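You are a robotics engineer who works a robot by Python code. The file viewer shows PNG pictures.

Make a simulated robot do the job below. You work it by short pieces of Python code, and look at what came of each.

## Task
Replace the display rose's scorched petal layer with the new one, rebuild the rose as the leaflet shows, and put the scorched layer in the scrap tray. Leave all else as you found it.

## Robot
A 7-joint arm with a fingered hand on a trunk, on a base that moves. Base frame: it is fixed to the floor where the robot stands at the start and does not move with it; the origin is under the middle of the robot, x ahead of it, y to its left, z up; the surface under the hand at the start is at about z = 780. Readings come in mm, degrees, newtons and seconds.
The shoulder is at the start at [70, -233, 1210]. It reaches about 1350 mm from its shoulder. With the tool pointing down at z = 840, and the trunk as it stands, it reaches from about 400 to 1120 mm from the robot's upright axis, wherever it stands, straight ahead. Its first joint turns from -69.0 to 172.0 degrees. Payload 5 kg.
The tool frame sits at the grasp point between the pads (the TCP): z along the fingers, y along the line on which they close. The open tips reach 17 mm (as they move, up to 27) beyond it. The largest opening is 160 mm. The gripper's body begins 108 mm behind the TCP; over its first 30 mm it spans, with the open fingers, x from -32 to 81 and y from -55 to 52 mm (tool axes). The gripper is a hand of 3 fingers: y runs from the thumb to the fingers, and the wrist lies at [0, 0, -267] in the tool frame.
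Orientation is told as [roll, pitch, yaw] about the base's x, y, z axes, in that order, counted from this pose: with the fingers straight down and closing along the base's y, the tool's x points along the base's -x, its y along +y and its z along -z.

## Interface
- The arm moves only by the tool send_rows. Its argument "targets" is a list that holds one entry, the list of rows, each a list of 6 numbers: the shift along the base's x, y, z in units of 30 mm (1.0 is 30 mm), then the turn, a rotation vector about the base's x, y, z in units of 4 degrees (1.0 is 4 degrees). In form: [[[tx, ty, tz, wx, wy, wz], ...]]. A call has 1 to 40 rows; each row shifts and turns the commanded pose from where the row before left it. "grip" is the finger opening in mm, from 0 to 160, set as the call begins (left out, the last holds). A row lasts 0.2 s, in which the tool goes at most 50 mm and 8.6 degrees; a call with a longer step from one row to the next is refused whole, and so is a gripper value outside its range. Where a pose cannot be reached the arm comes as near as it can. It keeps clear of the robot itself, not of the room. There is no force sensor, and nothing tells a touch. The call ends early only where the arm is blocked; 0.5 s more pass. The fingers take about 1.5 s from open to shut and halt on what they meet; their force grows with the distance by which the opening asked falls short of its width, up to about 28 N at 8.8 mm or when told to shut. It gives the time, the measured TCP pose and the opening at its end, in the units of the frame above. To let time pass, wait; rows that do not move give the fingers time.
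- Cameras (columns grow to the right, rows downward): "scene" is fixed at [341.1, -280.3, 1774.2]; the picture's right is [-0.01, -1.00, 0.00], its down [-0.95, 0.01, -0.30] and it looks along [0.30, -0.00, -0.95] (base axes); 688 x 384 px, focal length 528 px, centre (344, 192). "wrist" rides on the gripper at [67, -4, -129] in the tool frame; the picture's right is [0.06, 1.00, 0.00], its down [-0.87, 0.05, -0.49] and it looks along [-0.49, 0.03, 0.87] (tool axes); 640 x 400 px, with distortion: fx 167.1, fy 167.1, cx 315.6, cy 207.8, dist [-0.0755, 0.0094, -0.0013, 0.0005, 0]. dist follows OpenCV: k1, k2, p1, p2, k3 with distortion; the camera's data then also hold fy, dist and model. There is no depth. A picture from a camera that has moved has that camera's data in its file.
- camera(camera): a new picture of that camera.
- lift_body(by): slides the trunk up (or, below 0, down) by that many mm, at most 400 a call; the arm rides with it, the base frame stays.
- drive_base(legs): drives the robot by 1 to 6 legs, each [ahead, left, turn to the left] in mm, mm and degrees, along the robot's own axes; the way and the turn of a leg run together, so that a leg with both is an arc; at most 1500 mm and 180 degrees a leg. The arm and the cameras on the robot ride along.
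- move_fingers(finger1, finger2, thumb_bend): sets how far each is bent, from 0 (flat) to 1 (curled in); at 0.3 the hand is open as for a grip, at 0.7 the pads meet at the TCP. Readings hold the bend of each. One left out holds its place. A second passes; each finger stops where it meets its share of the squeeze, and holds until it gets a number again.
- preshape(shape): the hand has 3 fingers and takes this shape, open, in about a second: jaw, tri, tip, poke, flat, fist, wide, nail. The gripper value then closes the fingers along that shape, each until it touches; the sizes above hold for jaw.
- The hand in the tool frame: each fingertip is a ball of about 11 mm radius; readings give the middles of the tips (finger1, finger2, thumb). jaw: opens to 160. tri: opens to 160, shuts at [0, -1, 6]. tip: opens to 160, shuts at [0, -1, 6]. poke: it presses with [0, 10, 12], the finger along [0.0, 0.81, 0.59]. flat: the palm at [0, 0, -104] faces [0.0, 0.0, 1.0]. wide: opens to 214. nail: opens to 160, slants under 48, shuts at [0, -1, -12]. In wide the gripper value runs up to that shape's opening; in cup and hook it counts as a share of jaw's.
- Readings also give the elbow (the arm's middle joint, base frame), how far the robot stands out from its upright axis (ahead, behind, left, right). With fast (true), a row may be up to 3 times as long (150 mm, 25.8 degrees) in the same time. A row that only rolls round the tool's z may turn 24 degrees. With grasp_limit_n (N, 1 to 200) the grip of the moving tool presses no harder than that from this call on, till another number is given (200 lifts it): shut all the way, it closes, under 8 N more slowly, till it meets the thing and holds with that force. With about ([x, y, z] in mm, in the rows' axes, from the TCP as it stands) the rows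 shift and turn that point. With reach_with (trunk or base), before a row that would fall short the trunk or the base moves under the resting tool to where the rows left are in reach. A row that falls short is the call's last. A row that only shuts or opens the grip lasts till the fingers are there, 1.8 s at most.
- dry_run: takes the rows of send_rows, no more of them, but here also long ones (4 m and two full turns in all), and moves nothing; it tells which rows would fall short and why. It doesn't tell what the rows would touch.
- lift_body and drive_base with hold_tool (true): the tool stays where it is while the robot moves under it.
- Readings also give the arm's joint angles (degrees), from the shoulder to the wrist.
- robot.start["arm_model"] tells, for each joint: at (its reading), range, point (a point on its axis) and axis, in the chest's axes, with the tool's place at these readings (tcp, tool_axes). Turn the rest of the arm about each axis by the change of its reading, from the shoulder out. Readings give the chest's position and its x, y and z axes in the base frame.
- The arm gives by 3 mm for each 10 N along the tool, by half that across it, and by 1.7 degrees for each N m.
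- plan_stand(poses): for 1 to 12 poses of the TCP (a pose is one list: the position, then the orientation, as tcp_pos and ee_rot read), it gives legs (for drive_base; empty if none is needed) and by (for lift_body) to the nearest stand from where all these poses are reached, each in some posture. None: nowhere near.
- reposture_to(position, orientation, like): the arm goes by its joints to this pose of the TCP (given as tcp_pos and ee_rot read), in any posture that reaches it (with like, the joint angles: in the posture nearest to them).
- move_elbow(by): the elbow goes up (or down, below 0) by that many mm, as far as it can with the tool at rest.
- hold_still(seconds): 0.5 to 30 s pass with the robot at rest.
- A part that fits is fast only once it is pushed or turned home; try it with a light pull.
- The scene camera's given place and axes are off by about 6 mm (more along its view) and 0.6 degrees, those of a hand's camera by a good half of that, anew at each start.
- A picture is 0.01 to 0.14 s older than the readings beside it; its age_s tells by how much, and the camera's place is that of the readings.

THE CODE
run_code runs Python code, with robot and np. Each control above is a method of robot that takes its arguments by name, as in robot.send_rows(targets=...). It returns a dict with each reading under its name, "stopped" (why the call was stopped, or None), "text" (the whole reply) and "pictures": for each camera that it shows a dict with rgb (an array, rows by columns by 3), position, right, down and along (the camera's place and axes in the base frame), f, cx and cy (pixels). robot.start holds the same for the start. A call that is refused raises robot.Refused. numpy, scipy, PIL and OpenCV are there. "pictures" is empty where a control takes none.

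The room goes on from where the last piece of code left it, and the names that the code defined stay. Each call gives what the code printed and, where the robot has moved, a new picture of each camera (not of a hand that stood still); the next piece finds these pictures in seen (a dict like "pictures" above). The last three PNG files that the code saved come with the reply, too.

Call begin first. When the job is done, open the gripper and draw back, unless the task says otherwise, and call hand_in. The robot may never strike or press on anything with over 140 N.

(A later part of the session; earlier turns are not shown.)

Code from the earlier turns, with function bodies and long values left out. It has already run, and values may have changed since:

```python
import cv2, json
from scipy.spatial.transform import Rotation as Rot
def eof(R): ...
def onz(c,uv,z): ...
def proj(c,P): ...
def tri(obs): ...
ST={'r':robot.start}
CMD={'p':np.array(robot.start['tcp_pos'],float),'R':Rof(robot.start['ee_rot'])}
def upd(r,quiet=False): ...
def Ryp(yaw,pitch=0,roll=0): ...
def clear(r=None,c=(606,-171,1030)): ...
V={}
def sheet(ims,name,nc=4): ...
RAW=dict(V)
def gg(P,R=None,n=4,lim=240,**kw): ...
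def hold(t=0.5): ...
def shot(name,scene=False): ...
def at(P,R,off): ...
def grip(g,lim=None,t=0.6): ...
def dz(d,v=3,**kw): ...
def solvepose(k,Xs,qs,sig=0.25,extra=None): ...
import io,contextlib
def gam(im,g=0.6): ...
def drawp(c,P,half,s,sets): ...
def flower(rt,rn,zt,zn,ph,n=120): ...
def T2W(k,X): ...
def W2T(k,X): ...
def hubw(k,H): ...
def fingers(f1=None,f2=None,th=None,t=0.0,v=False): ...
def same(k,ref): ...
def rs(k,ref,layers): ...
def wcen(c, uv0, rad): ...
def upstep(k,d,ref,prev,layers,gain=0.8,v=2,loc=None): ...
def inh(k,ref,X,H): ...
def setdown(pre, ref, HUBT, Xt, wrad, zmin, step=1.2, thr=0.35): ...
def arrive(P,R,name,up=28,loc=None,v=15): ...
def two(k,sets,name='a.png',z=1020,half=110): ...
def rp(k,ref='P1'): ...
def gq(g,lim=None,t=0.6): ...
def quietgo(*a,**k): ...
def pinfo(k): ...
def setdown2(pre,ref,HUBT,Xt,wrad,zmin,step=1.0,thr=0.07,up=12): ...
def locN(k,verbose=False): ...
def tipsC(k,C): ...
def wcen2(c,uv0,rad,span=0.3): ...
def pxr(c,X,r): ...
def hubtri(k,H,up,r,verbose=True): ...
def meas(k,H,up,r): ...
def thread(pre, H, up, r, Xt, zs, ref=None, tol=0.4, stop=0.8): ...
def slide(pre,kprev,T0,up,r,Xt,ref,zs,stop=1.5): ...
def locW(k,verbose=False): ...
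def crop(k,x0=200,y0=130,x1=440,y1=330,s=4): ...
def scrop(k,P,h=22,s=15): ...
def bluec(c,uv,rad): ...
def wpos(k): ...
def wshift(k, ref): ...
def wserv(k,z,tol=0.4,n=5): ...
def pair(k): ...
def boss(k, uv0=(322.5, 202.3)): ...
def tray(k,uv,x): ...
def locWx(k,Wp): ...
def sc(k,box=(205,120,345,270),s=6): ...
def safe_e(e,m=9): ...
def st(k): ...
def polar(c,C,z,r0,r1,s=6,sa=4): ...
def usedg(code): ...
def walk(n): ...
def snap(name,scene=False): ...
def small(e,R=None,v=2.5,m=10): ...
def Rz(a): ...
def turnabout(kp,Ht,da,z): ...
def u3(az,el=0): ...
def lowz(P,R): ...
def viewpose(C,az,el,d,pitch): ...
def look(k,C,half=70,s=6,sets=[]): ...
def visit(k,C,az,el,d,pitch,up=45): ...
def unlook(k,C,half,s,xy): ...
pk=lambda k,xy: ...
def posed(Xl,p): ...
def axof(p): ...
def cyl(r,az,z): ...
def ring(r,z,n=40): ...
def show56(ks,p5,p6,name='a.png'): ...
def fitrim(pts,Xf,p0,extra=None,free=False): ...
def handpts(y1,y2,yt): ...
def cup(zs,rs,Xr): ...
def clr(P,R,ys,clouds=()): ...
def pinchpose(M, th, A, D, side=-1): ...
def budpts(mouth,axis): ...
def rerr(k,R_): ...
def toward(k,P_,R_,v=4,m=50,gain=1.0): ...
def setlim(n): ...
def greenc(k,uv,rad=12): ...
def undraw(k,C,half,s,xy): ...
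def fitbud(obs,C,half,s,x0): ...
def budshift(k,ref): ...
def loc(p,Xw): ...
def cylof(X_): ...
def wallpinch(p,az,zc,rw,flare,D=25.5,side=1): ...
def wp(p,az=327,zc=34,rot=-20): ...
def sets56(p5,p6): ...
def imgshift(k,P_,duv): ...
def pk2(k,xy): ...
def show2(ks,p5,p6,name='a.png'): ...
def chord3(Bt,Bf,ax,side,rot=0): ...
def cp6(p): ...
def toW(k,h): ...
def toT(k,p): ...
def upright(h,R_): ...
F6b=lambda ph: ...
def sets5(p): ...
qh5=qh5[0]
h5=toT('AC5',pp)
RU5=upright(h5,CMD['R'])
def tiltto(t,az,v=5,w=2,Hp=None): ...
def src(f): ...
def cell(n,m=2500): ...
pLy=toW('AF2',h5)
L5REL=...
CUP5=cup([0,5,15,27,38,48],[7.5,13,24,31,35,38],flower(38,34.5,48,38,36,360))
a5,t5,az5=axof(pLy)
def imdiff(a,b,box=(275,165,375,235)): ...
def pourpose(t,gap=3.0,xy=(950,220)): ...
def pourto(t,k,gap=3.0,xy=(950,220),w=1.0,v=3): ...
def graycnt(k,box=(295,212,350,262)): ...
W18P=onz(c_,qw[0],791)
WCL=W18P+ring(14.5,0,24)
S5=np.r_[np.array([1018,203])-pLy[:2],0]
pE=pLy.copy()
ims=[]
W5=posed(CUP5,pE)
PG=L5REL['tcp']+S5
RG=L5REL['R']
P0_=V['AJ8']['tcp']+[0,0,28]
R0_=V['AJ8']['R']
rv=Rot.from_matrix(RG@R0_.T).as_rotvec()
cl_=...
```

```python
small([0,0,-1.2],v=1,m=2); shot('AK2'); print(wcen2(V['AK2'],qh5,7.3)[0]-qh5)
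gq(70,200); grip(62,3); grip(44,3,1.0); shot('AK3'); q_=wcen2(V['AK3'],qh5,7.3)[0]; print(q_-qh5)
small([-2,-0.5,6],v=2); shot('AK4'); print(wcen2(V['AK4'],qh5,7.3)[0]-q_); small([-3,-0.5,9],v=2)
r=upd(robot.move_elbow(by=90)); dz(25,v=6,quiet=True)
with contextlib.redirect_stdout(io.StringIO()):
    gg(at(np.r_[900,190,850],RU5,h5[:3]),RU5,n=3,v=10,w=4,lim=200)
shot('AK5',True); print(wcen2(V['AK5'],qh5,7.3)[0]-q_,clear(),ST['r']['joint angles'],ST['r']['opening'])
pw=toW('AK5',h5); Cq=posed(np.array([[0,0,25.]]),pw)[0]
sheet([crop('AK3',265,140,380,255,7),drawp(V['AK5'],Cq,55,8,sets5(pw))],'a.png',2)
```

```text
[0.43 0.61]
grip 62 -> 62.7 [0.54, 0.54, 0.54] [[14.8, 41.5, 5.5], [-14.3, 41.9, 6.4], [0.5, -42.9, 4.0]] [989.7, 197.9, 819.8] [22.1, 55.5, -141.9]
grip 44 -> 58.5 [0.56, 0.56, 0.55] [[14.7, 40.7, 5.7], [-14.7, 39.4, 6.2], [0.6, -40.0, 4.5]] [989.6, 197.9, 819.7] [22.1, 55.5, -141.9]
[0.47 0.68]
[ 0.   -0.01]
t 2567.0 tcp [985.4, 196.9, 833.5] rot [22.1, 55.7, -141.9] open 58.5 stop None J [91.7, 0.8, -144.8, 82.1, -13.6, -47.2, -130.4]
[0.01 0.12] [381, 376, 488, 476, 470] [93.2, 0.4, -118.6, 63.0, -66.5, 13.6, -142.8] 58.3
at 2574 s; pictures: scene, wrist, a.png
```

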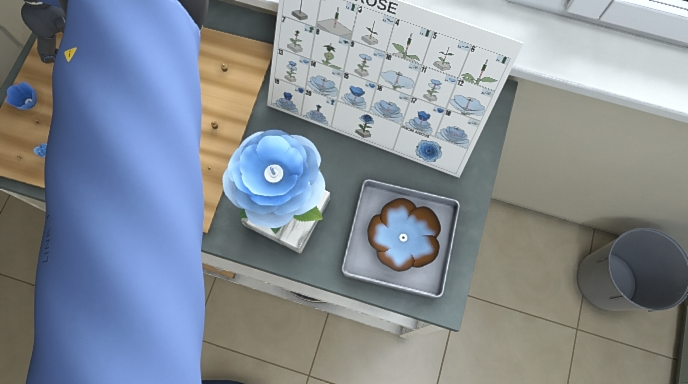

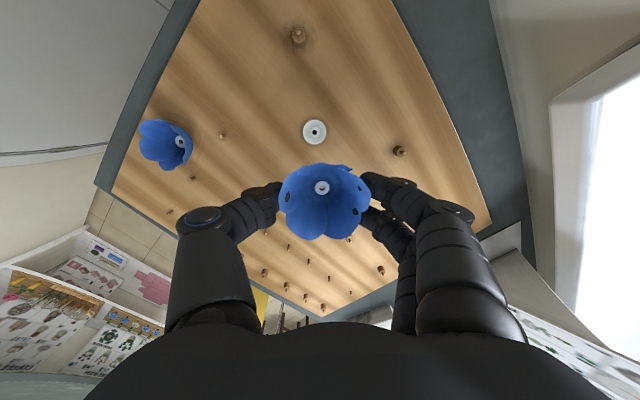

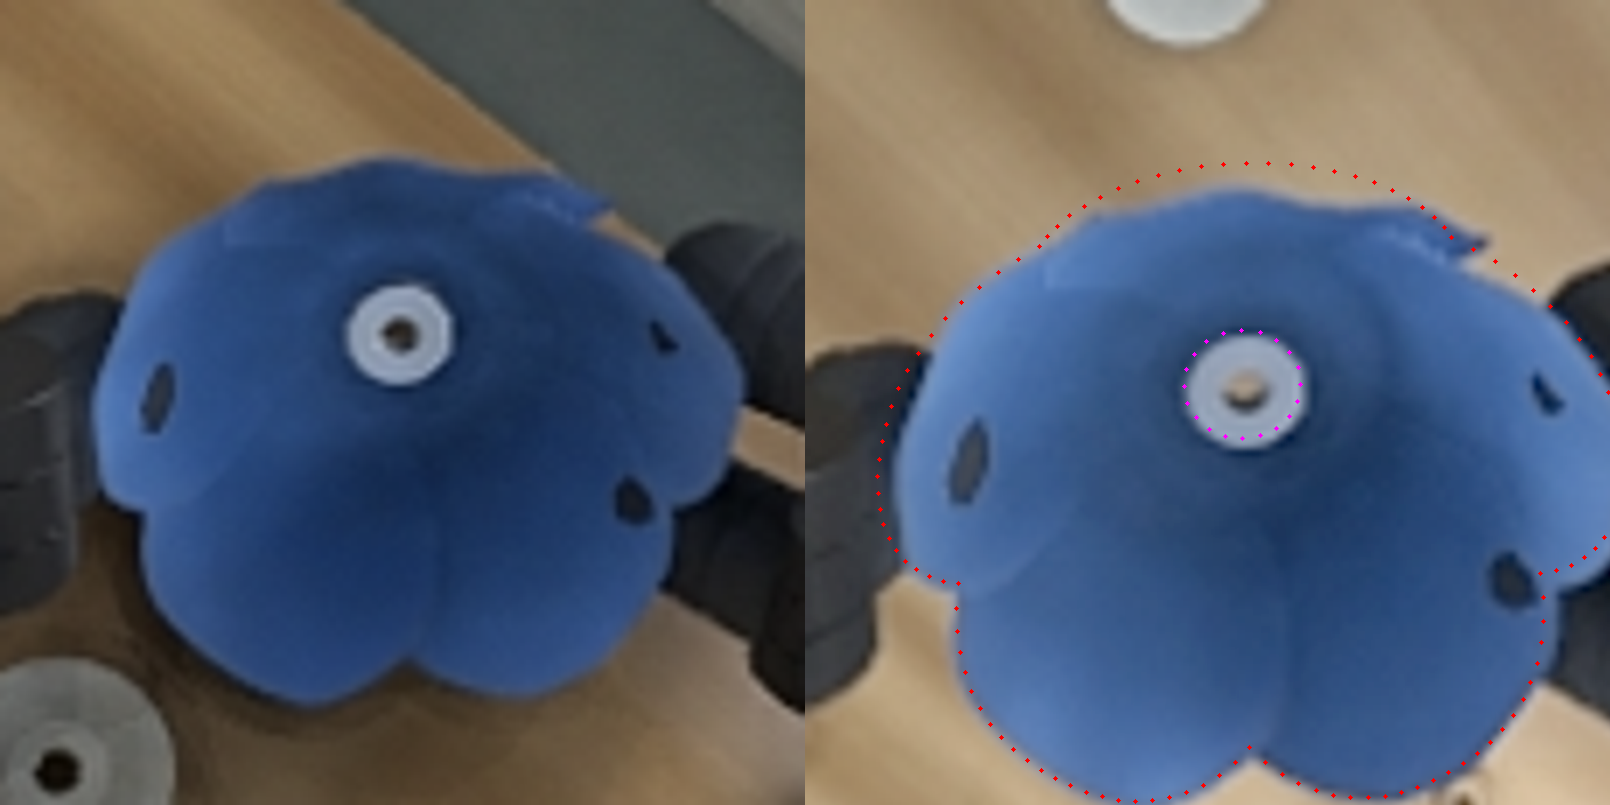

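```python
qh5b=wcen2(V['AK5'],qh5,7.3)[0]
pp=toW('AK5',h5); pp[:3]+=imgshift('AK5',pp[:3],qh5b-proj(V['AK5'],posed(np.array([[0,0,7.4]]),pp))[0]); h5=toT('AK5',pp); X5n=posed(flower(38,34.5,48,38,36),h5); print(h5,axof(h5))
SP5=np.array([832,260,787.]); Ru=upright(h5,V['AK5']['R']); Ruc=Ru@V['AK5']['R'].T@CMD['R']
with contextlib.redirect_stdout(io.StringIO()):
    gg(at(SP5+[0,0,40],Ru,h5[:3]),Ruc,n=2,v=12,lim=220)
shot('AL0'); toward('AL0',at(SP5+[0,0,5],Ru,h5[:3]),Ru,v=4,m=45); shot('AL1',True); print(hubw('AL1',h5[:3])-SP5,axof(toW('AL1',h5))[1:],eof(V['AL1']['R']))
qq=wcen2(V['AL1'],qh5b,7.3)[0]; Xr=T2W('AL1',X5n); Hr=hubw('AL1',h5[:3])
for i in range(10):
    small([0,0,-1],v=1,m=2); shot('AL2'); o_=inh('AL2','AL1',Xr,Hr); dq=wcen2(V['AL2'],qq,7.3)[0]-qq; h_=hubw('AL2',h5[:3])-SP5; print(h_,o_,dq,ST['r']['opening'])
    if np.abs(dq).max()>0.12 or o_[0]>0.35 or h_[2]<-1.5: break
sheet([crop(k_,265,140,380,255,7) for k_ in ('AL1','AL2')],'a.png',2)
```

```text
[-1.91  1.06 35.33  3.02  0.84 -0.  ] (array([-0.  , -0.01, -1.  ]), np.float64(179.6533508896162), np.float64(261.51454793216857))
[0.32 1.14 4.62] (np.float64(0.4990683795057366), np.float64(286.62392669796816)) [  -0.83    0.04 -152.57]
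[-0.09  1.52  3.29] [  0.02 205.41  -0.01 120.  ] [-0.01  0.  ] 58.3
[-0.14  1.57  3.29] [  0.01 206.69  -0.   120.  ] [-0.   -0.01] 58.3
[0.38 2.43 1.34] [  0.02 210.95  -0.   119.  ] [-0. -0.] 58.3
[0.28 0.41 1.46] [  0.04 224.01  -0.   120.  ] [ 0.   -0.01] 58.3
[0.28 0.41 1.46] [  0.04 229.03  -0.   120.  ] [-0.   -0.01] 58.3
[-0.64  1.13 -0.53] [  0.04 224.45  -0.01 119.  ] [-0.   -0.01] 58.3
[-0.86  2.71 -1.69] [  0.02 252.63   0.02 119.  ] [0.   0.06] 58.3
at 2587 s; pictures: scene, wrist, a.png
```

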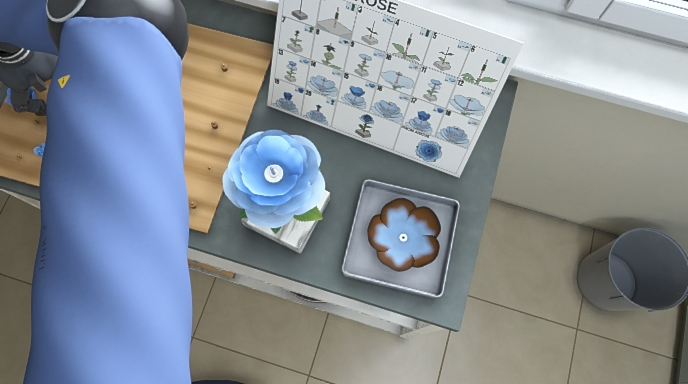

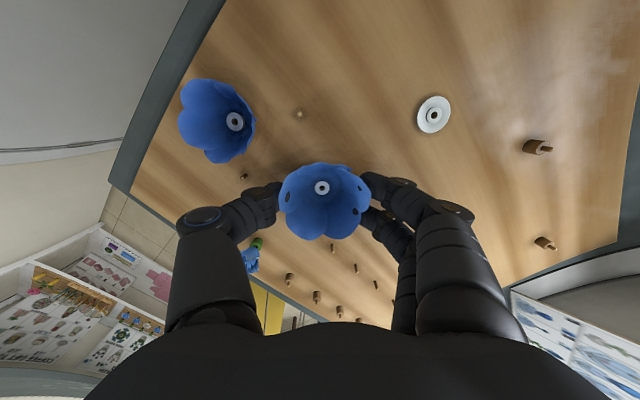

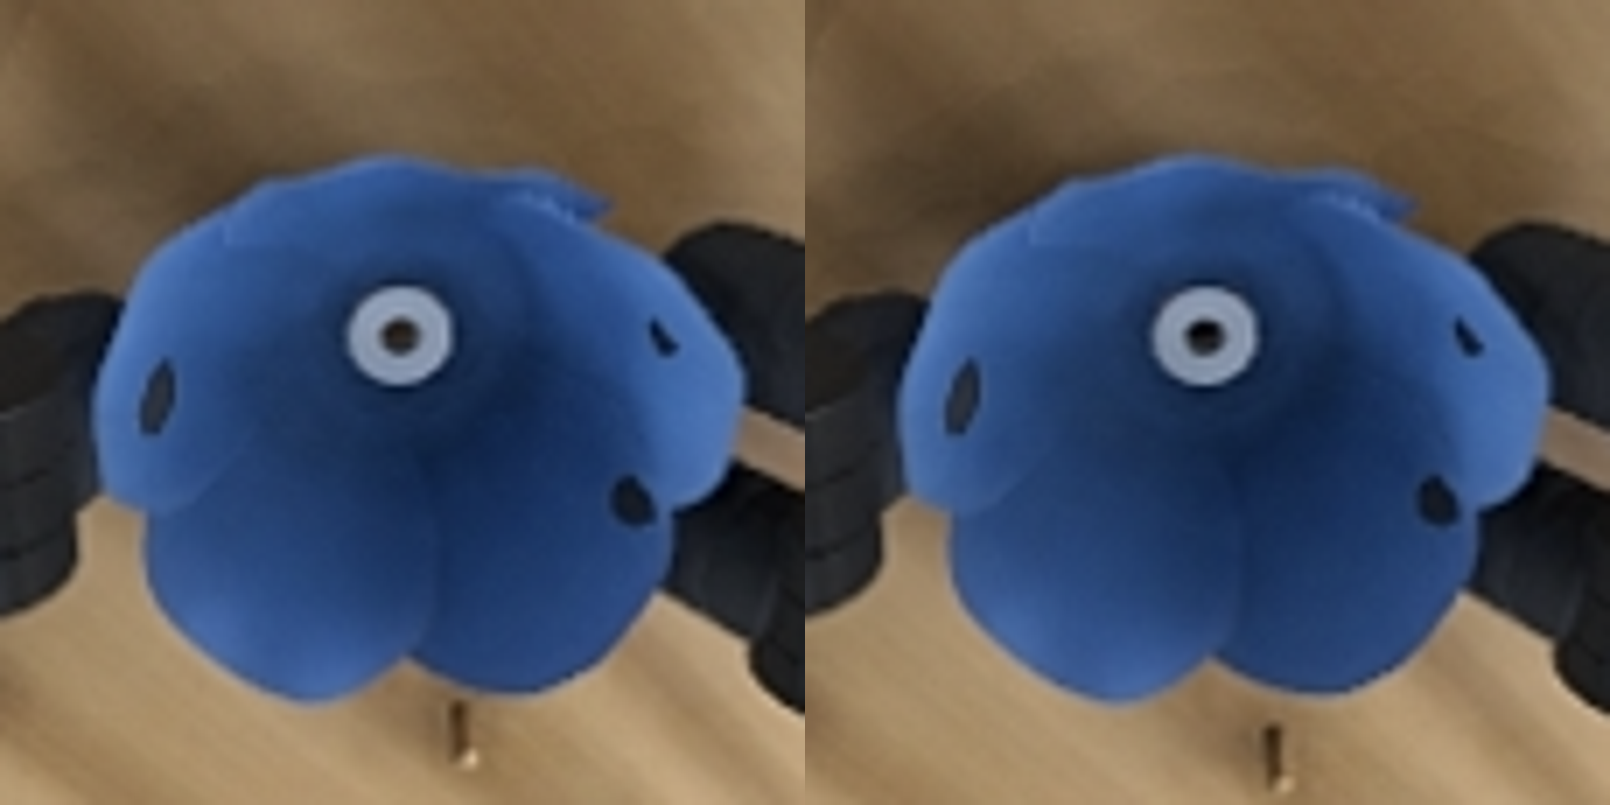

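```python
L5UP={'k':'AL2','tcp':V['AL2']['tcp'].copy(),'R':V['AL2']['R'].copy(),'cmd':V['AL2']['cmd'].copy(),'Rcmd':V['AL2']['Rcmd'].copy(),'q':qq.copy()}
gq(61,3,0.8); shot('AL3'); print(ST['r']['opening'],inh('AL3','AL1',Xr,Hr),wcen2(V['AL3'],qq,7.3)[0]-qq)
gq(72,200,1.0); shot('AL4'); print(ST['r']['opening'],inh('AL4','AL1',Xr,Hr),wcen2(V['AL4'],qq,7.3)[0]-qq)
gq(92,200); pU=toW('AL2',h5); print(pU,axof(pU))
small([0,0,10],v=3); dz(60,v=10,quiet=True); shot('AL5')
sheet([crop('AL4',265,140,380,255,7),drawp(V['AL5'],pU[:3]+[0,0,25],40,10,sets5(pU))],'a.png',2)
```

```text
60.1 [  0.13  23.63  -0.03 118.  ] [0.01 0.08]
71.3 [  2.08  76.57  -0.21 108.  ] [-0.08 -0.09]
[831.14 262.71 785.31   0.01   0.    -0.06] (array([ 0.  , -0.01,  1.  ]), np.float64(0.45212004176668297), np.float64(284.01812869513003))
  ERR [ 0.38 -2.59 -1.21]
at 2596 s; pictures: scene, wrist, a.png
```

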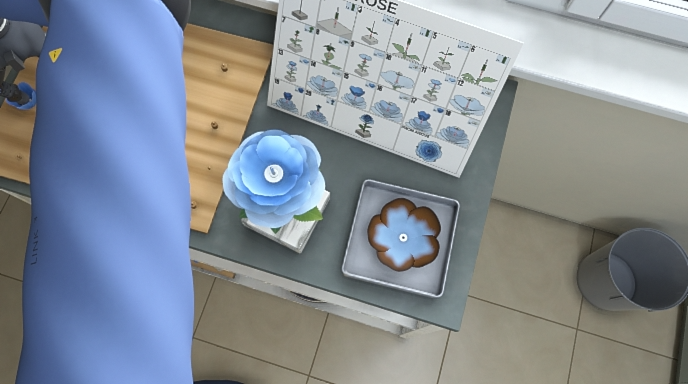

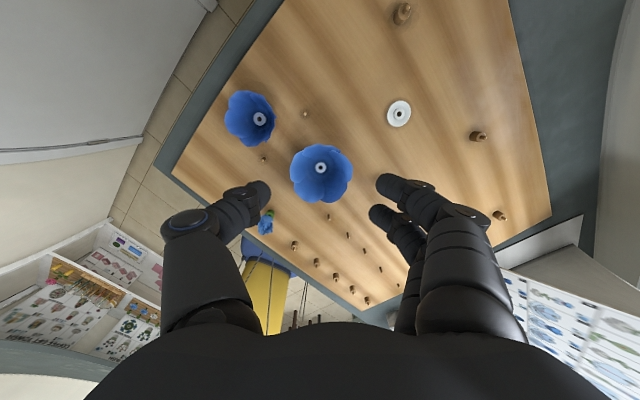

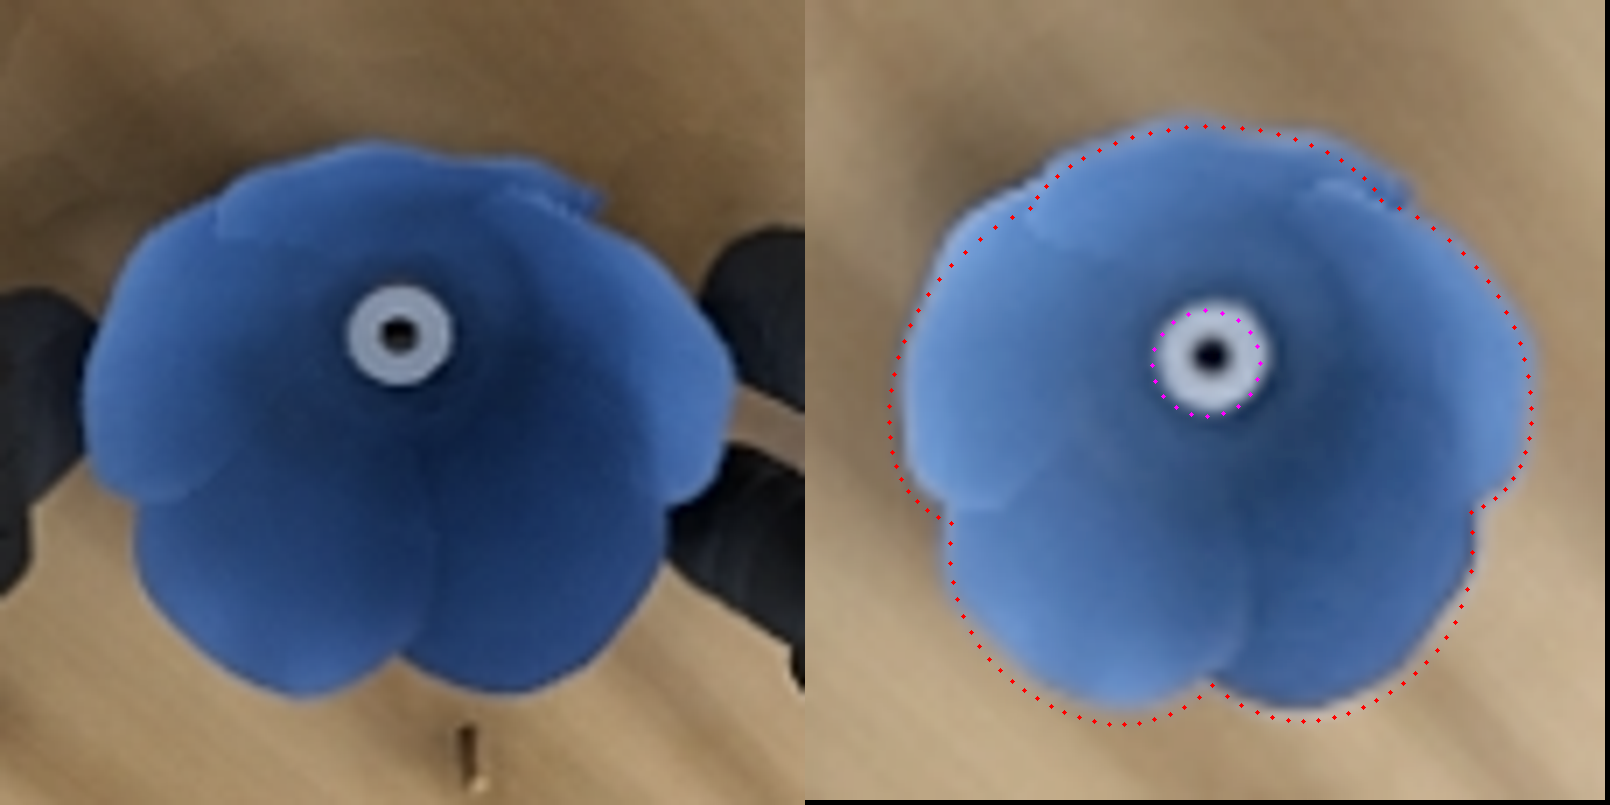

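```python
RW=Ryp(158); uW=np.array([np.cos(np.radians(158)),np.sin(np.radians(158)),0]); WG=W18P.copy()
with contextlib.redirect_stdout(io.StringIO()):
    gg(np.r_[WG[:2],880],RW,n=2,v=15,w=6,lim=220)
gq(44,200); obs=[]
for k_,d_,z_ in (('AM0',0,880),('AM1',40,860),('AM2',-45,850)):
    quietgo(np.r_[WG[:2],z_]+uW*d_,None,v=10); shot(k_); c_=V[k_]; q_=wcen2(c_,proj(c_,WG)[0],pxr(c_,WG,14.5)*0.99); obs.append((c_,q_[0])); print(k_,q_,onz(c_,q_[0],791))
WG,e_=tri(obs); print(WG,e_)
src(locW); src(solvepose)
sheet([drawp(V[k_],WG,40,8,[(WG+ring(14.5,0,24),(255,0,0))]) for k_ in ('AM0','AM1','AM2')],'a.png',3)
```

```text
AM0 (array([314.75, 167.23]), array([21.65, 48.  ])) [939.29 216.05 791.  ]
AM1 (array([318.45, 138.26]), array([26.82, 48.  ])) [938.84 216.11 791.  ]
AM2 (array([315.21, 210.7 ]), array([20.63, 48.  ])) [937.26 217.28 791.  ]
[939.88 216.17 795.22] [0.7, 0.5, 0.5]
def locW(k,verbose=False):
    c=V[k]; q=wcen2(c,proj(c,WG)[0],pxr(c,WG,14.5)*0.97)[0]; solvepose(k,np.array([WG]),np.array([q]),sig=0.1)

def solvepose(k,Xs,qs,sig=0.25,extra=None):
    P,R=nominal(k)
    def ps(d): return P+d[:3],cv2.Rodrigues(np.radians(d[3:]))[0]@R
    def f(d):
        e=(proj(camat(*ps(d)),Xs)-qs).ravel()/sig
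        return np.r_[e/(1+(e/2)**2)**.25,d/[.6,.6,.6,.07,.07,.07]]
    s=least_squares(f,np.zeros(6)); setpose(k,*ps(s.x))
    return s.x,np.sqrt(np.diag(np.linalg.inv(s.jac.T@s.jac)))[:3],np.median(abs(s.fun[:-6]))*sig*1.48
at 2607 s; pictures: scene, wrist, a.png
```

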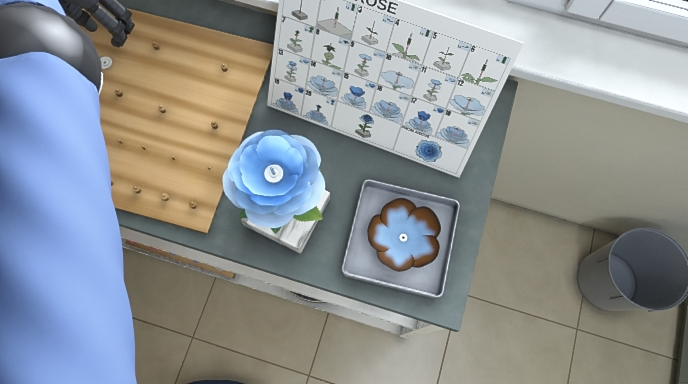

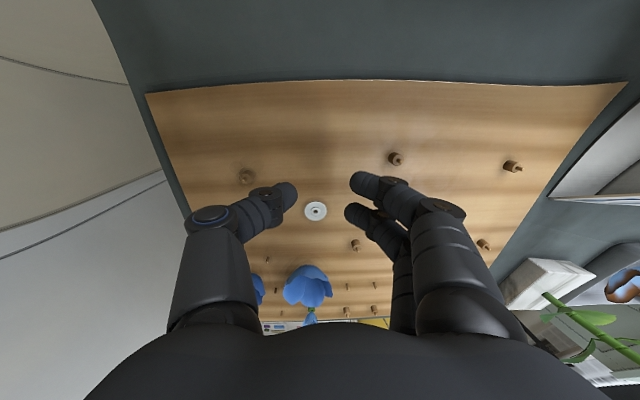

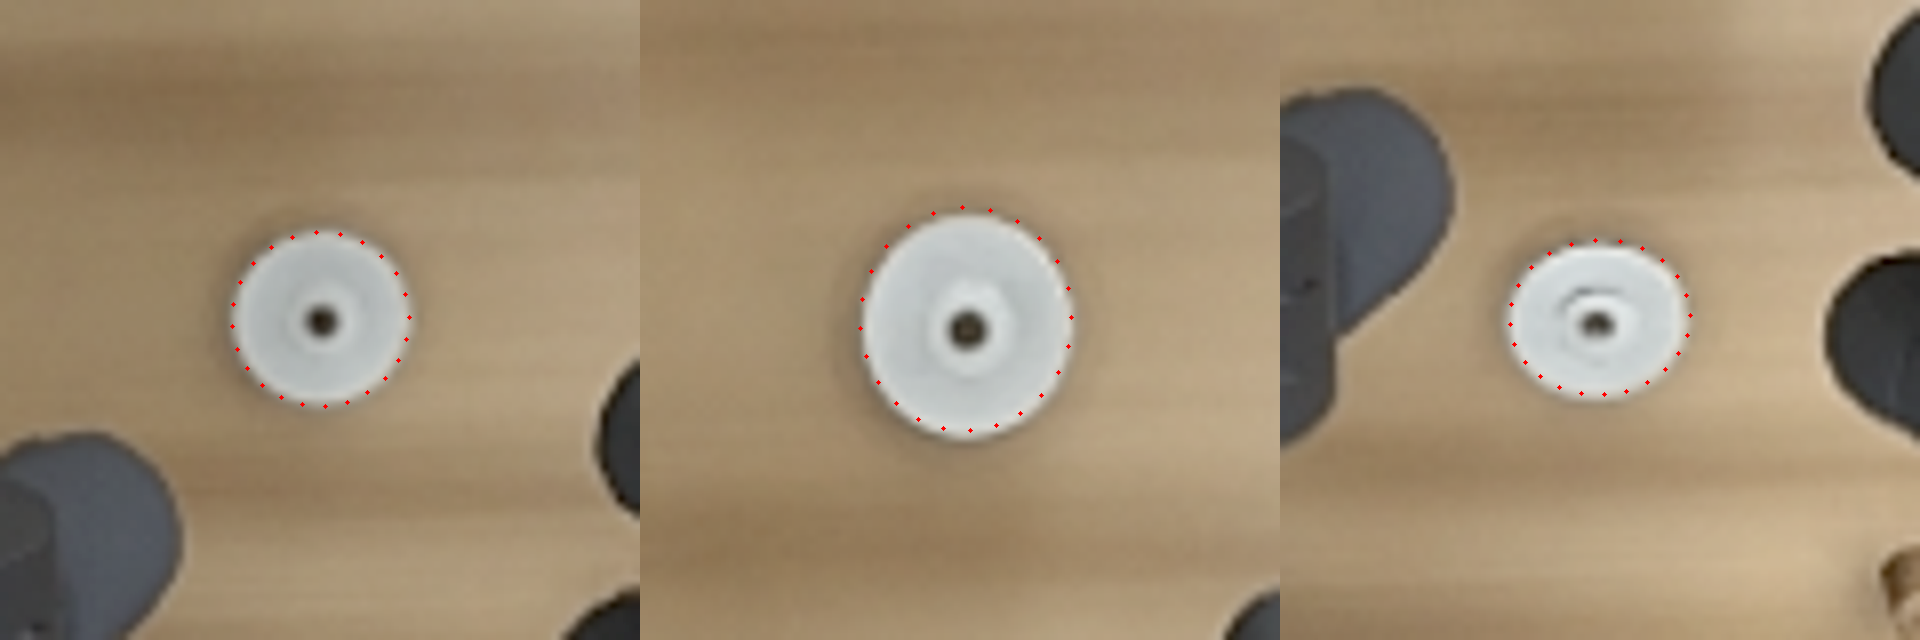

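```python
WG=np.array([938.7,216.4,791.5])
def wrel(k,z=791.5,r=14.5,X=None):
    X=WG if X is None else X; c_=V[k]; q_=wcen2(c_,proj(c_,X)[0],pxr(c_,X,r)*0.98); P_=onz(c_,q_[0],z); return P_,W2T(k,P_)[0],q_
gq(32,200); PW=at(WG,RW,[0,2.0,12.5]); print(PW)
quietgo(PW+[0,0,14],None,v=8); shot('AM3'); WG,t_,q_=wrel('AM3'); print(WG,t_,q_,rerr('AM3',RW)); PW=at(WG,RW,[0,2.0,12.5])
toward('AM3',PW+[0,0,3],RW,v=2,m=18); shot('AM4'); WG,t_,q_=wrel('AM4'); print(WG,t_,V['AM4']['tcp'])
for i in range(5):
    PW=at(WG,RW,[0,2.0,12.5]); e_=PW-V['AM4']['tcp']; e_[2]=max(e_[2]-0.3,-1.3); small(e_*[0.7,0.7,1],v=1,m=4); shot('AM4'); WG,t_,q_=wrel('AM4'); print(t_,V['AM4']['tcp'],V['AM4']['cmd'],ST['r']['fingertips'])
    if V['AM4']['tcp'][2]<804.2: break
crop('AM4',250,150,400,260,7).save('a.png')
```

```text
[939.45 218.25 804.  ]
[938.79 217.05 791.5 ] [-2.44 -0.81 25.55] (array([319.91, 188.8 ]), array([27.93, 48.  ])) [ 1.71 -0.85 -0.97]
[939.17 217.03 791.5 ] [-0.06  1.61 15.41] [939.81 218.53 806.91]
[-0.16  2.22 15.24] [940.1  218.96 806.74] [937.91 221.22 806.64] [[14.6, 26.1, 5.8], [-14.7, 26.6, 6.2], [0.1, -27.3, 5.6]]
[ 0.19  2.08 14.92] [939.57 218.8  806.42] [937.75 221.12 805.34] [[14.7, 27.1, 5.8], [-14.7, 26.6, 6.2], [0.1, -27.3, 5.6]]
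[ 0.15  1.96 14.56] [939.53 218.69 806.06] [937.87 221.03 804.04] [[16.0, 26.1, 6.7], [-14.7, 26.6, 6.2], [0.1, -27.3, 5.6]]
[ 0.09  2.18 14.77] [939.67 218.88 806.28] [938.   221.03 802.74] [[14.6, 27.5, 6.2], [-15.8, 25.8, 6.1], [0.1, -27.3, 5.6]]
[-0.06  2.37 14.66] [939.76 218.98 806.16] [938.01 220.91 801.44] [[14.9, 25.7, 6.2], [-14.6, 26.5, 5.8], [0.1, -27.3, 5.6]]
at 2621 s; pictures: scene, wrist, a.png
```

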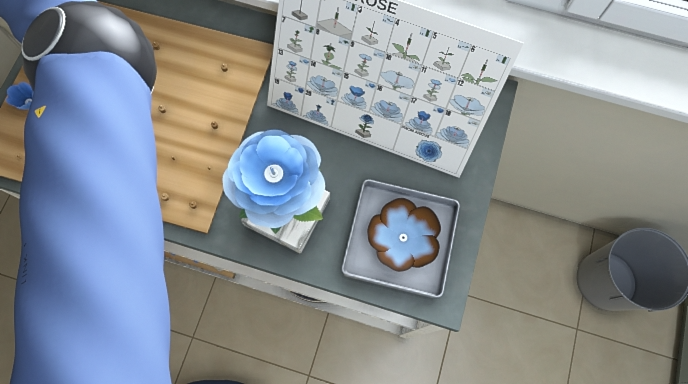

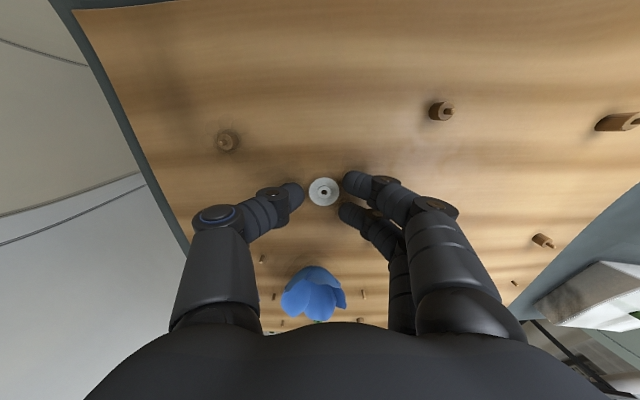

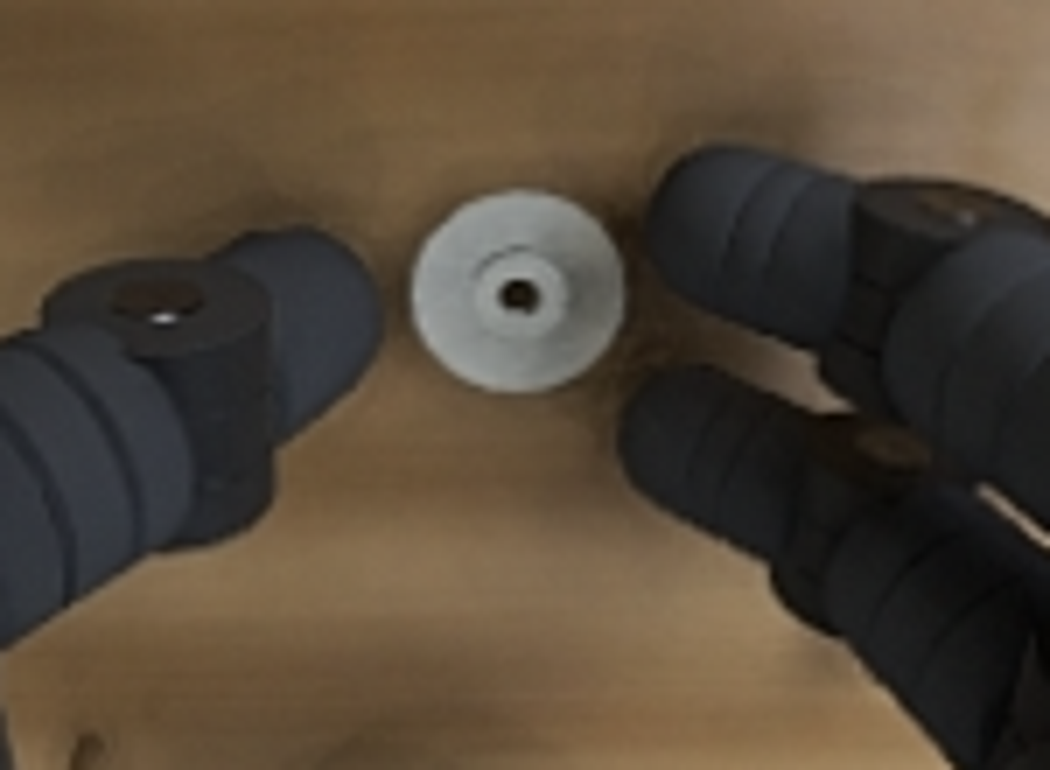

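```python
small([0,0,4.7],v=1.5); shot('AM5'); print(V['AM5']['tcp'],V['AM5']['cmd'],wrel('AM5')[1])
grip(22,3,0.6); grip(4,3,1.0); shot('AM6'); print(wrel('AM6')[1:],V['AM6']['tcp'])
small([0,0,4],v=1.5); shot('AM7'); print(wrel('AM7')[1:],V['AM7']['tcp'],ST['r']['fingertips'])
sheet([crop(k_,280,155,370,235,7) for k_ in ('AM5','AM6','AM7')],'a.png',3)
```

```text
[939.54 218.37 806.57] [938.01 220.91 806.14] [ 0.04  1.46 15.07]
grip 22 -> 25.8 [0.65, 0.65, 0.64] [[15.5, 20.6, 4.9], [-15.1, 21.7, 6.2], [0.4, -23.0, 3.5]] [940.1, 218.4, 806.5] [0.1, 0.0, 158.0]
grip 4 -> 22.8 [0.66, 0.66, 0.64] [[14.4, 19.4, 5.1], [-15.0, 20.6, 4.6], [-0.1, -22.0, 4.6]] [940.1, 218.5, 806.6] [0.0, 0.0, 158.0]
(array([-0.12,  1.71, 15.18]), (array([322.9 , 191.01]), array([29.33, 48.  ]))) [939.38 218.93 806.68]
(array([ 0.22,  1.84, 18.89]), (array([322.94, 189.14]), array([32.97, 39.  ]))) [938.97 218.42 810.39] [[14.7, 11.7, 6.9], [-15.1, 11.6, 5.8], [0.3, -13.9, 4.4]]
at 2633 s; pictures: scene, wrist, a.png
```

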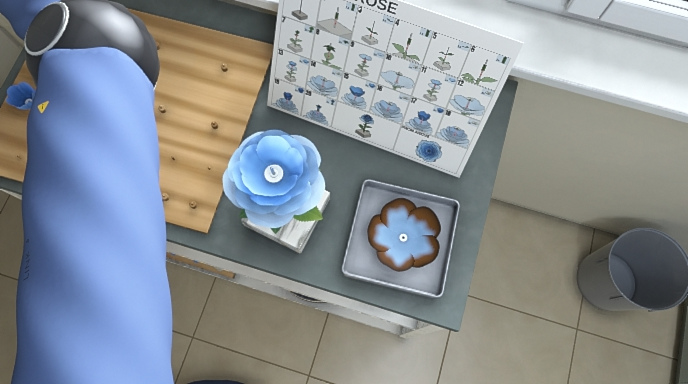

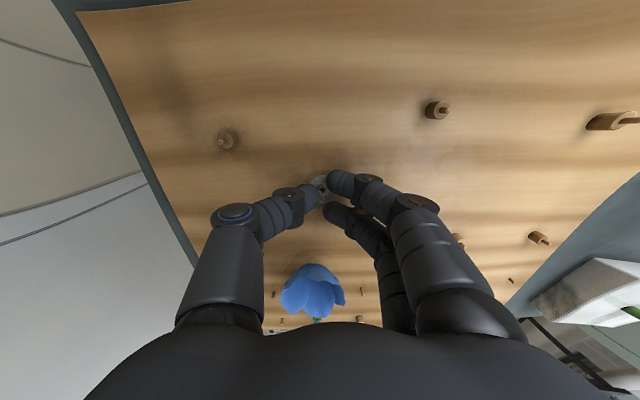

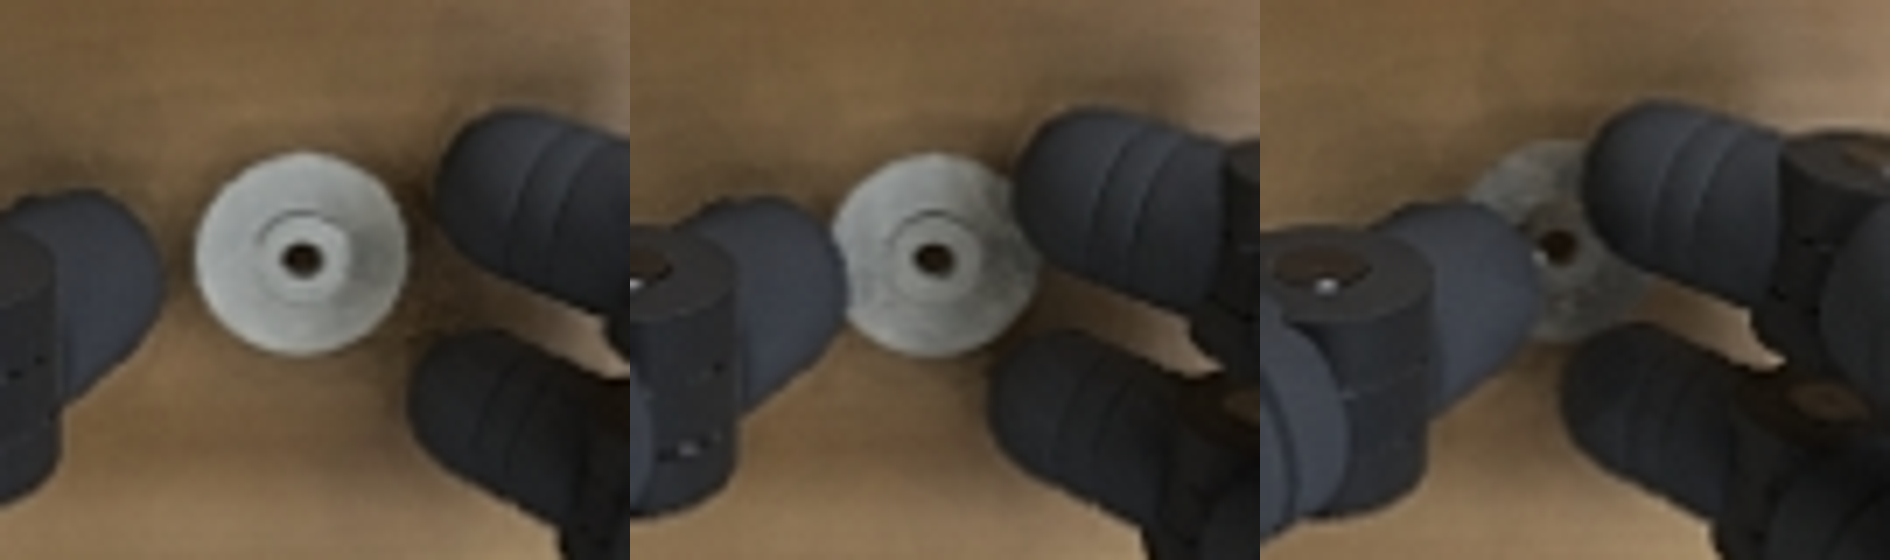

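```python
small([0,0,9],v=3); dz(15,v=6,quiet=True); gq(60,200)
with contextlib.redirect_stdout(io.StringIO()): upd(robot.preshape(shape='nail'),True)
gq(38,200); print(ST['r']['fingertips'],CMD['p'])
shot('AN0'); WG,t_,q_=wrel('AN0'); print(WG,t_)
PW=at(WG,RW,[0,1.0,-4.5]); print(PW,V['C5']['tcp'],RAW['C5']['tcp'],V['C6']['tcp'],V['C6']['cmd'])
toward('AN0',PW+[0,0,12],RW,v=4,m=45); shot('AN1'); WG,t_,q_=wrel('AN1'); PW=at(WG,RW,[0,1.0,-4.5]); toward('AN1',PW+[0,0,4.5],RW,v=2,m=12); shot('AN2'); WG,t_,q_=wrel('AN2'); print(t_,V['AN2']['tcp'],V['AN2']['cmd'])
for i in range(6):
    z0_=V['AN2']['tcp'][2]; PW=at(WG,RW,[0,1.0,-4.5]); e_=PW-V['AN2']['tcp']; e_[2]=-1.2; small(e_*[0.7,0.7,1],v=1,m=4); shot('AN2'); WG,t_,q_=wrel('AN2'); print(t_,V['AN2']['tcp'],V['AN2']['cmd'],ST['r']['fingertips'])
    if V['AN2']['tcp'][2]-V['AN2']['cmd'][2]>1.2 or V['AN2']['tcp'][2]<786.8: break
crop('AN2',250,150,400,260,7).save('a.png')
```

```text
ERR [ 1.69 -3.21  0.66]
[[15.0, 29.5, -11.5], [-15.6, 28.5, -11.6], [0.1, -31.2, -13.0]] [938.01 220.91 834.14]
[938.14 216.84 791.5 ] [-0.8   1.97 42.92]
[938.51 217.77 787.  ] [706.61 282.48 786.58] [707.1 281.4 785.9] [707.64 282.87 787.64] [706.92 286.68 780.44]
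[-0.84  1.29 -2.03] [940.11 218.44 789.47] [937.9  220.59 790.23]
[-0.87  0.92 -2.99] [939.53 217.7  788.5 ] [937.29 220.62 789.03] [[15.0, 29.5, -11.5], [-15.6, 28.5, -11.6], [0.1, -31.2, -13.0]]
[-0.33  0.67 -3.37] [937.48 218.03 788.12] [936.76 220.9  787.83] [[15.0, 29.5, -11.5], [-15.6, 28.5, -11.6], [0.1, -31.2, -13.0]]
[ 0.11  0.75 -3.98] [937.81 217.95 787.52] [936.64 221.19 786.63] [[15.0, 29.5, -11.5], [-15.6, 28.5, -11.6], [-0.3, -32.2, -13.5]]
[ 0.3   1.54 -4.12] [939.07 218.96 787.38] [936.79 221.33 785.43] [[14.8, 30.0, -11.8], [-14.9, 30.1, -12.2], [0.5, -29.6, -12.6]]
at 2652 s; pictures: scene, wrist, a.png
```

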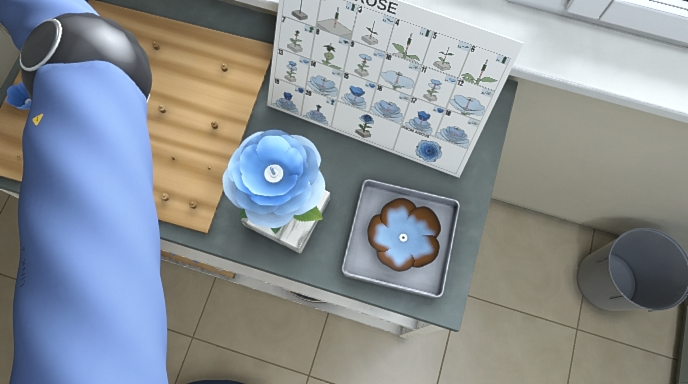

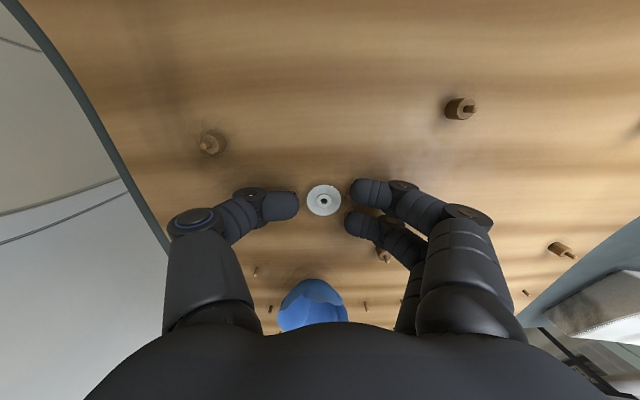

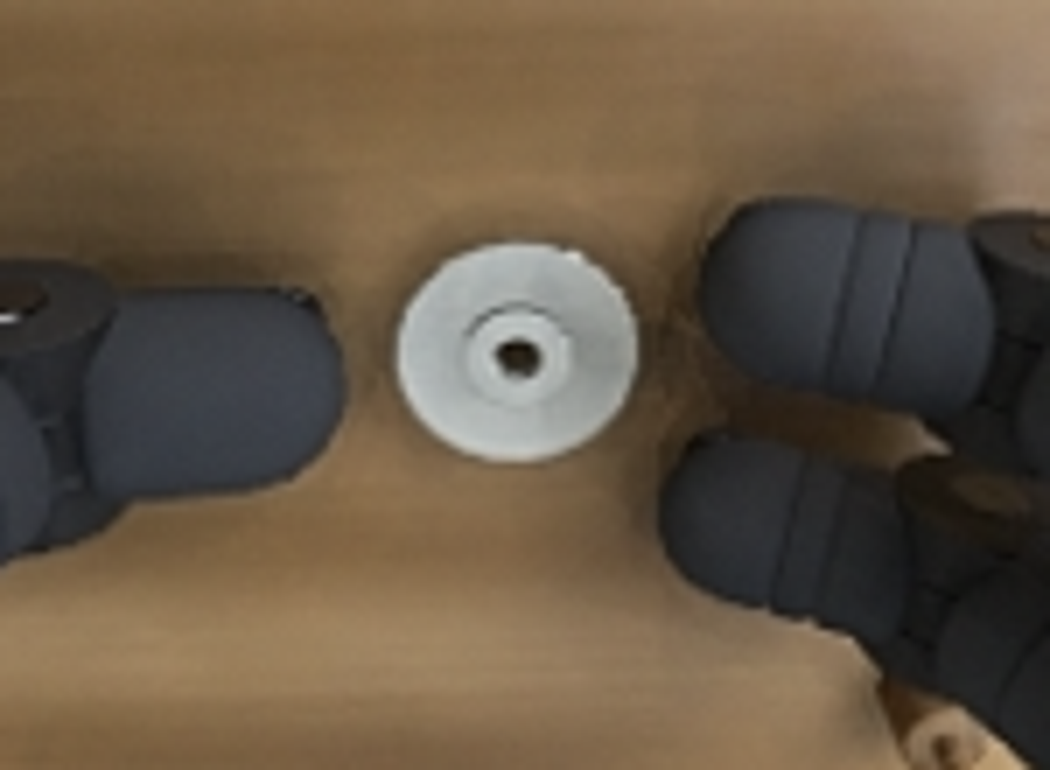

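```python
small([0,0,0.6],v=1); grip(0,5,1.0); shot('AN3')
small([0,0,6],v=2); shot('AN4'); print(ST['r']['fingertips'],ST['r']['opening'])
small([0,0,8],v=2); shot('AN5'); print(ST['r']['fingertips'],ST['r']['opening'],V['AN5']['tcp'])
sheet([gam(crop(k_,280,160,370,245,7),0.8) for k_ in ('AN3','AN4','AN5')],'a.png',3)
```

```text
grip 0 -> 12.3 [0.73, 0.73, 0.56] [[14.3, 14.5, -12.4], [-15.0, 14.0, -11.9], [0.8, -20.0, -13.6]] [939.4, 217.5, 786.7] [0.1, -0.2, 157.9]
[[15.1, 14.5, -13.2], [-15.1, 12.7, -12.1], [-0.4, -18.4, -13.7]] 11.2
[[15.5, 13.4, -12.4], [-15.2, 11.2, -11.7], [0.1, -17.3, -13.3]] 8.2 [938.11 217.48 799.91]
at 2658 s; pictures: scene, wrist, a.png
```

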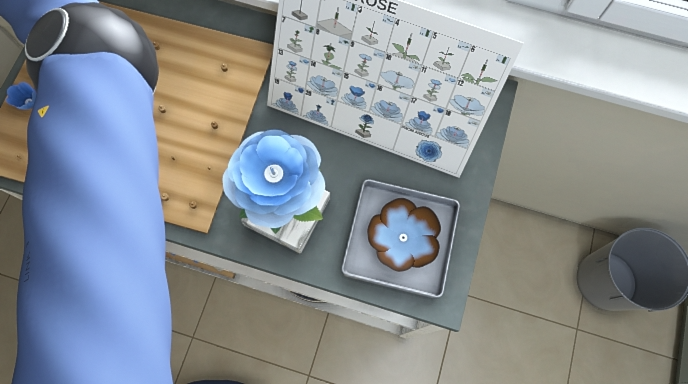

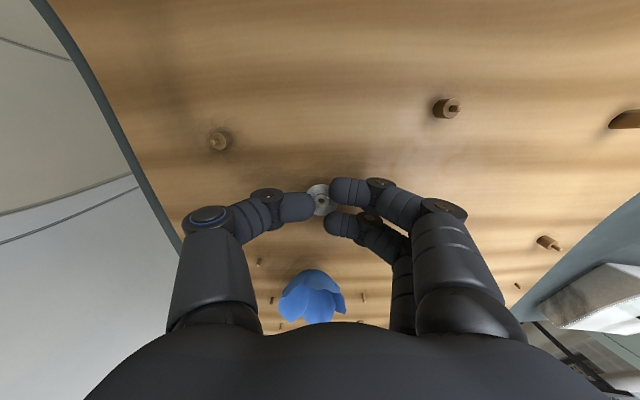

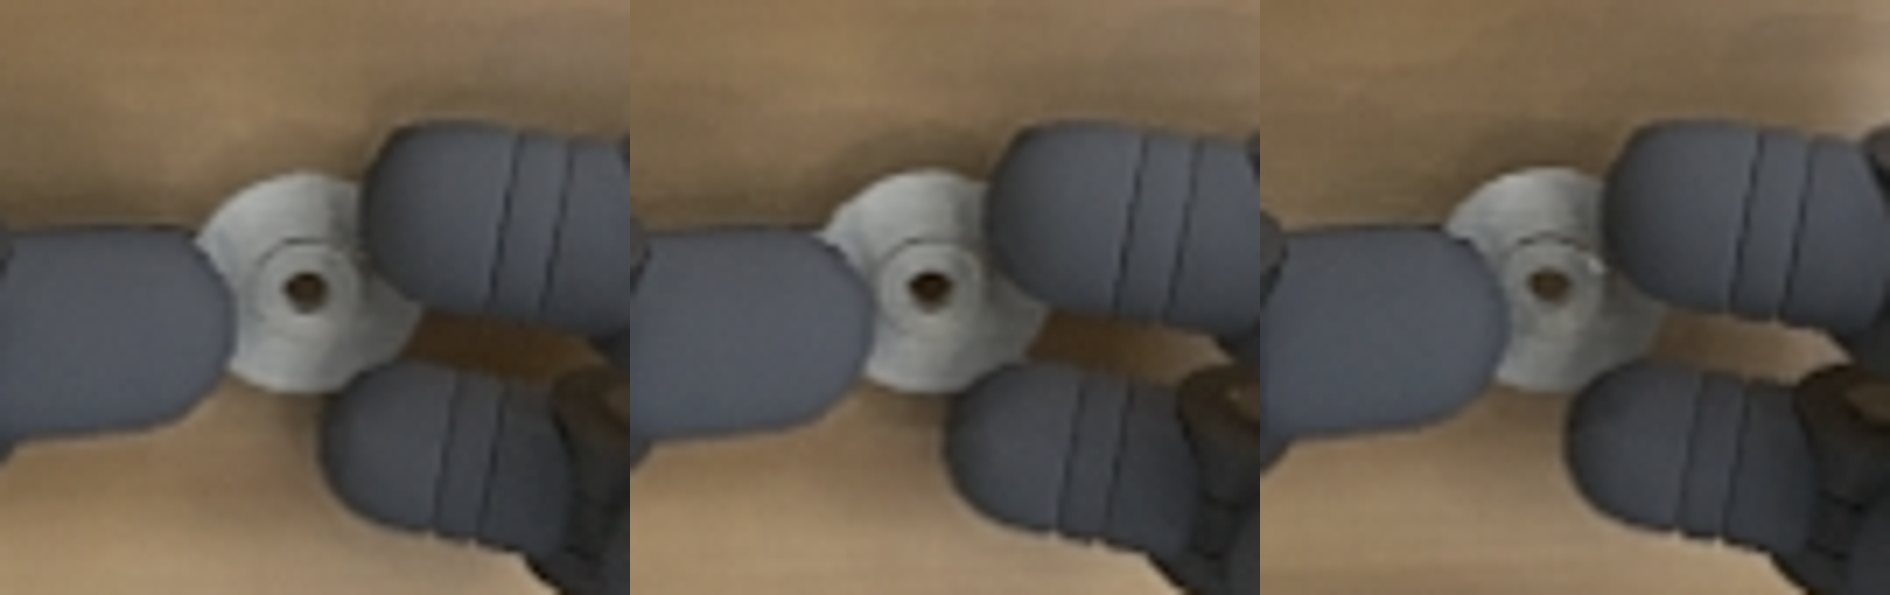

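```python
def hole(k,uv0,rad=3.2):
    I=cv2.GaussianBlur(V[k]['rgb'][...,2].astype(np.float32),(0,0),0.4); uv=np.array(uv0,float)
    for it in range(4):
        x0,y0=np.round(uv).astype(int); R_=int(rad)+2; P_=I[y0-R_:y0+R_+1,x0-R_:x0+R_+1]; yy,xx=np.mgrid[-R_:R_+1,-R_:R_+1]; d_=np.hypot(xx+x0-uv[0],yy+y0-uv[1])
        bg=np.median(P_[(d_>rad+0.6)&(d_<rad+2)]); w=np.clip(bg*0.9-P_,0,None)*np.clip(rad+1.3-d_,0,1); uv=np.array([x0+(w*xx).sum()/w.sum(),y0+(w*yy).sum()/w.sum()])
    return uv
for k_ in ('AN2','AN3','AN4','AN5'): print(k_,hole(k_,(322.5,200.5)))
for i in range(4):
    hold(1.0); snap('AN6'); print(hole('AN6',(321,200.5)),ST['r']['opening'],ST['r']['fingertips'])
gam(crop('AN6',280,160,370,245,9),0.8).save('a.png')
```

```text
AN2 [323.67 200.6 ]
AN3 [323.6  201.08]
AN4 [322.75 200.9 ]
AN5 [321.13 200.39]
[321.13 200.39] 8.2 [[15.5, 13.4, -12.4], [-15.2, 11.2, -11.7], [0.1, -17.3, -13.3]]
[321.11 200.39] 8.2 [[15.5, 13.4, -12.4], [-15.2, 11.2, -11.7], [0.1, -17.3, -13.3]]
[321.11 200.39] 8.2 [[15.5, 13.4, -12.4], [-15.2, 11.2, -11.7], [0.1, -17.3, -13.3]]
[321.09 200.42] 8.2 [[15.5, 13.4, -12.4], [-15.2, 11.2, -11.7], [0.1, -17.3, -13.3]]
at 2662 s; pictures: scene, wrist, a.png
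```

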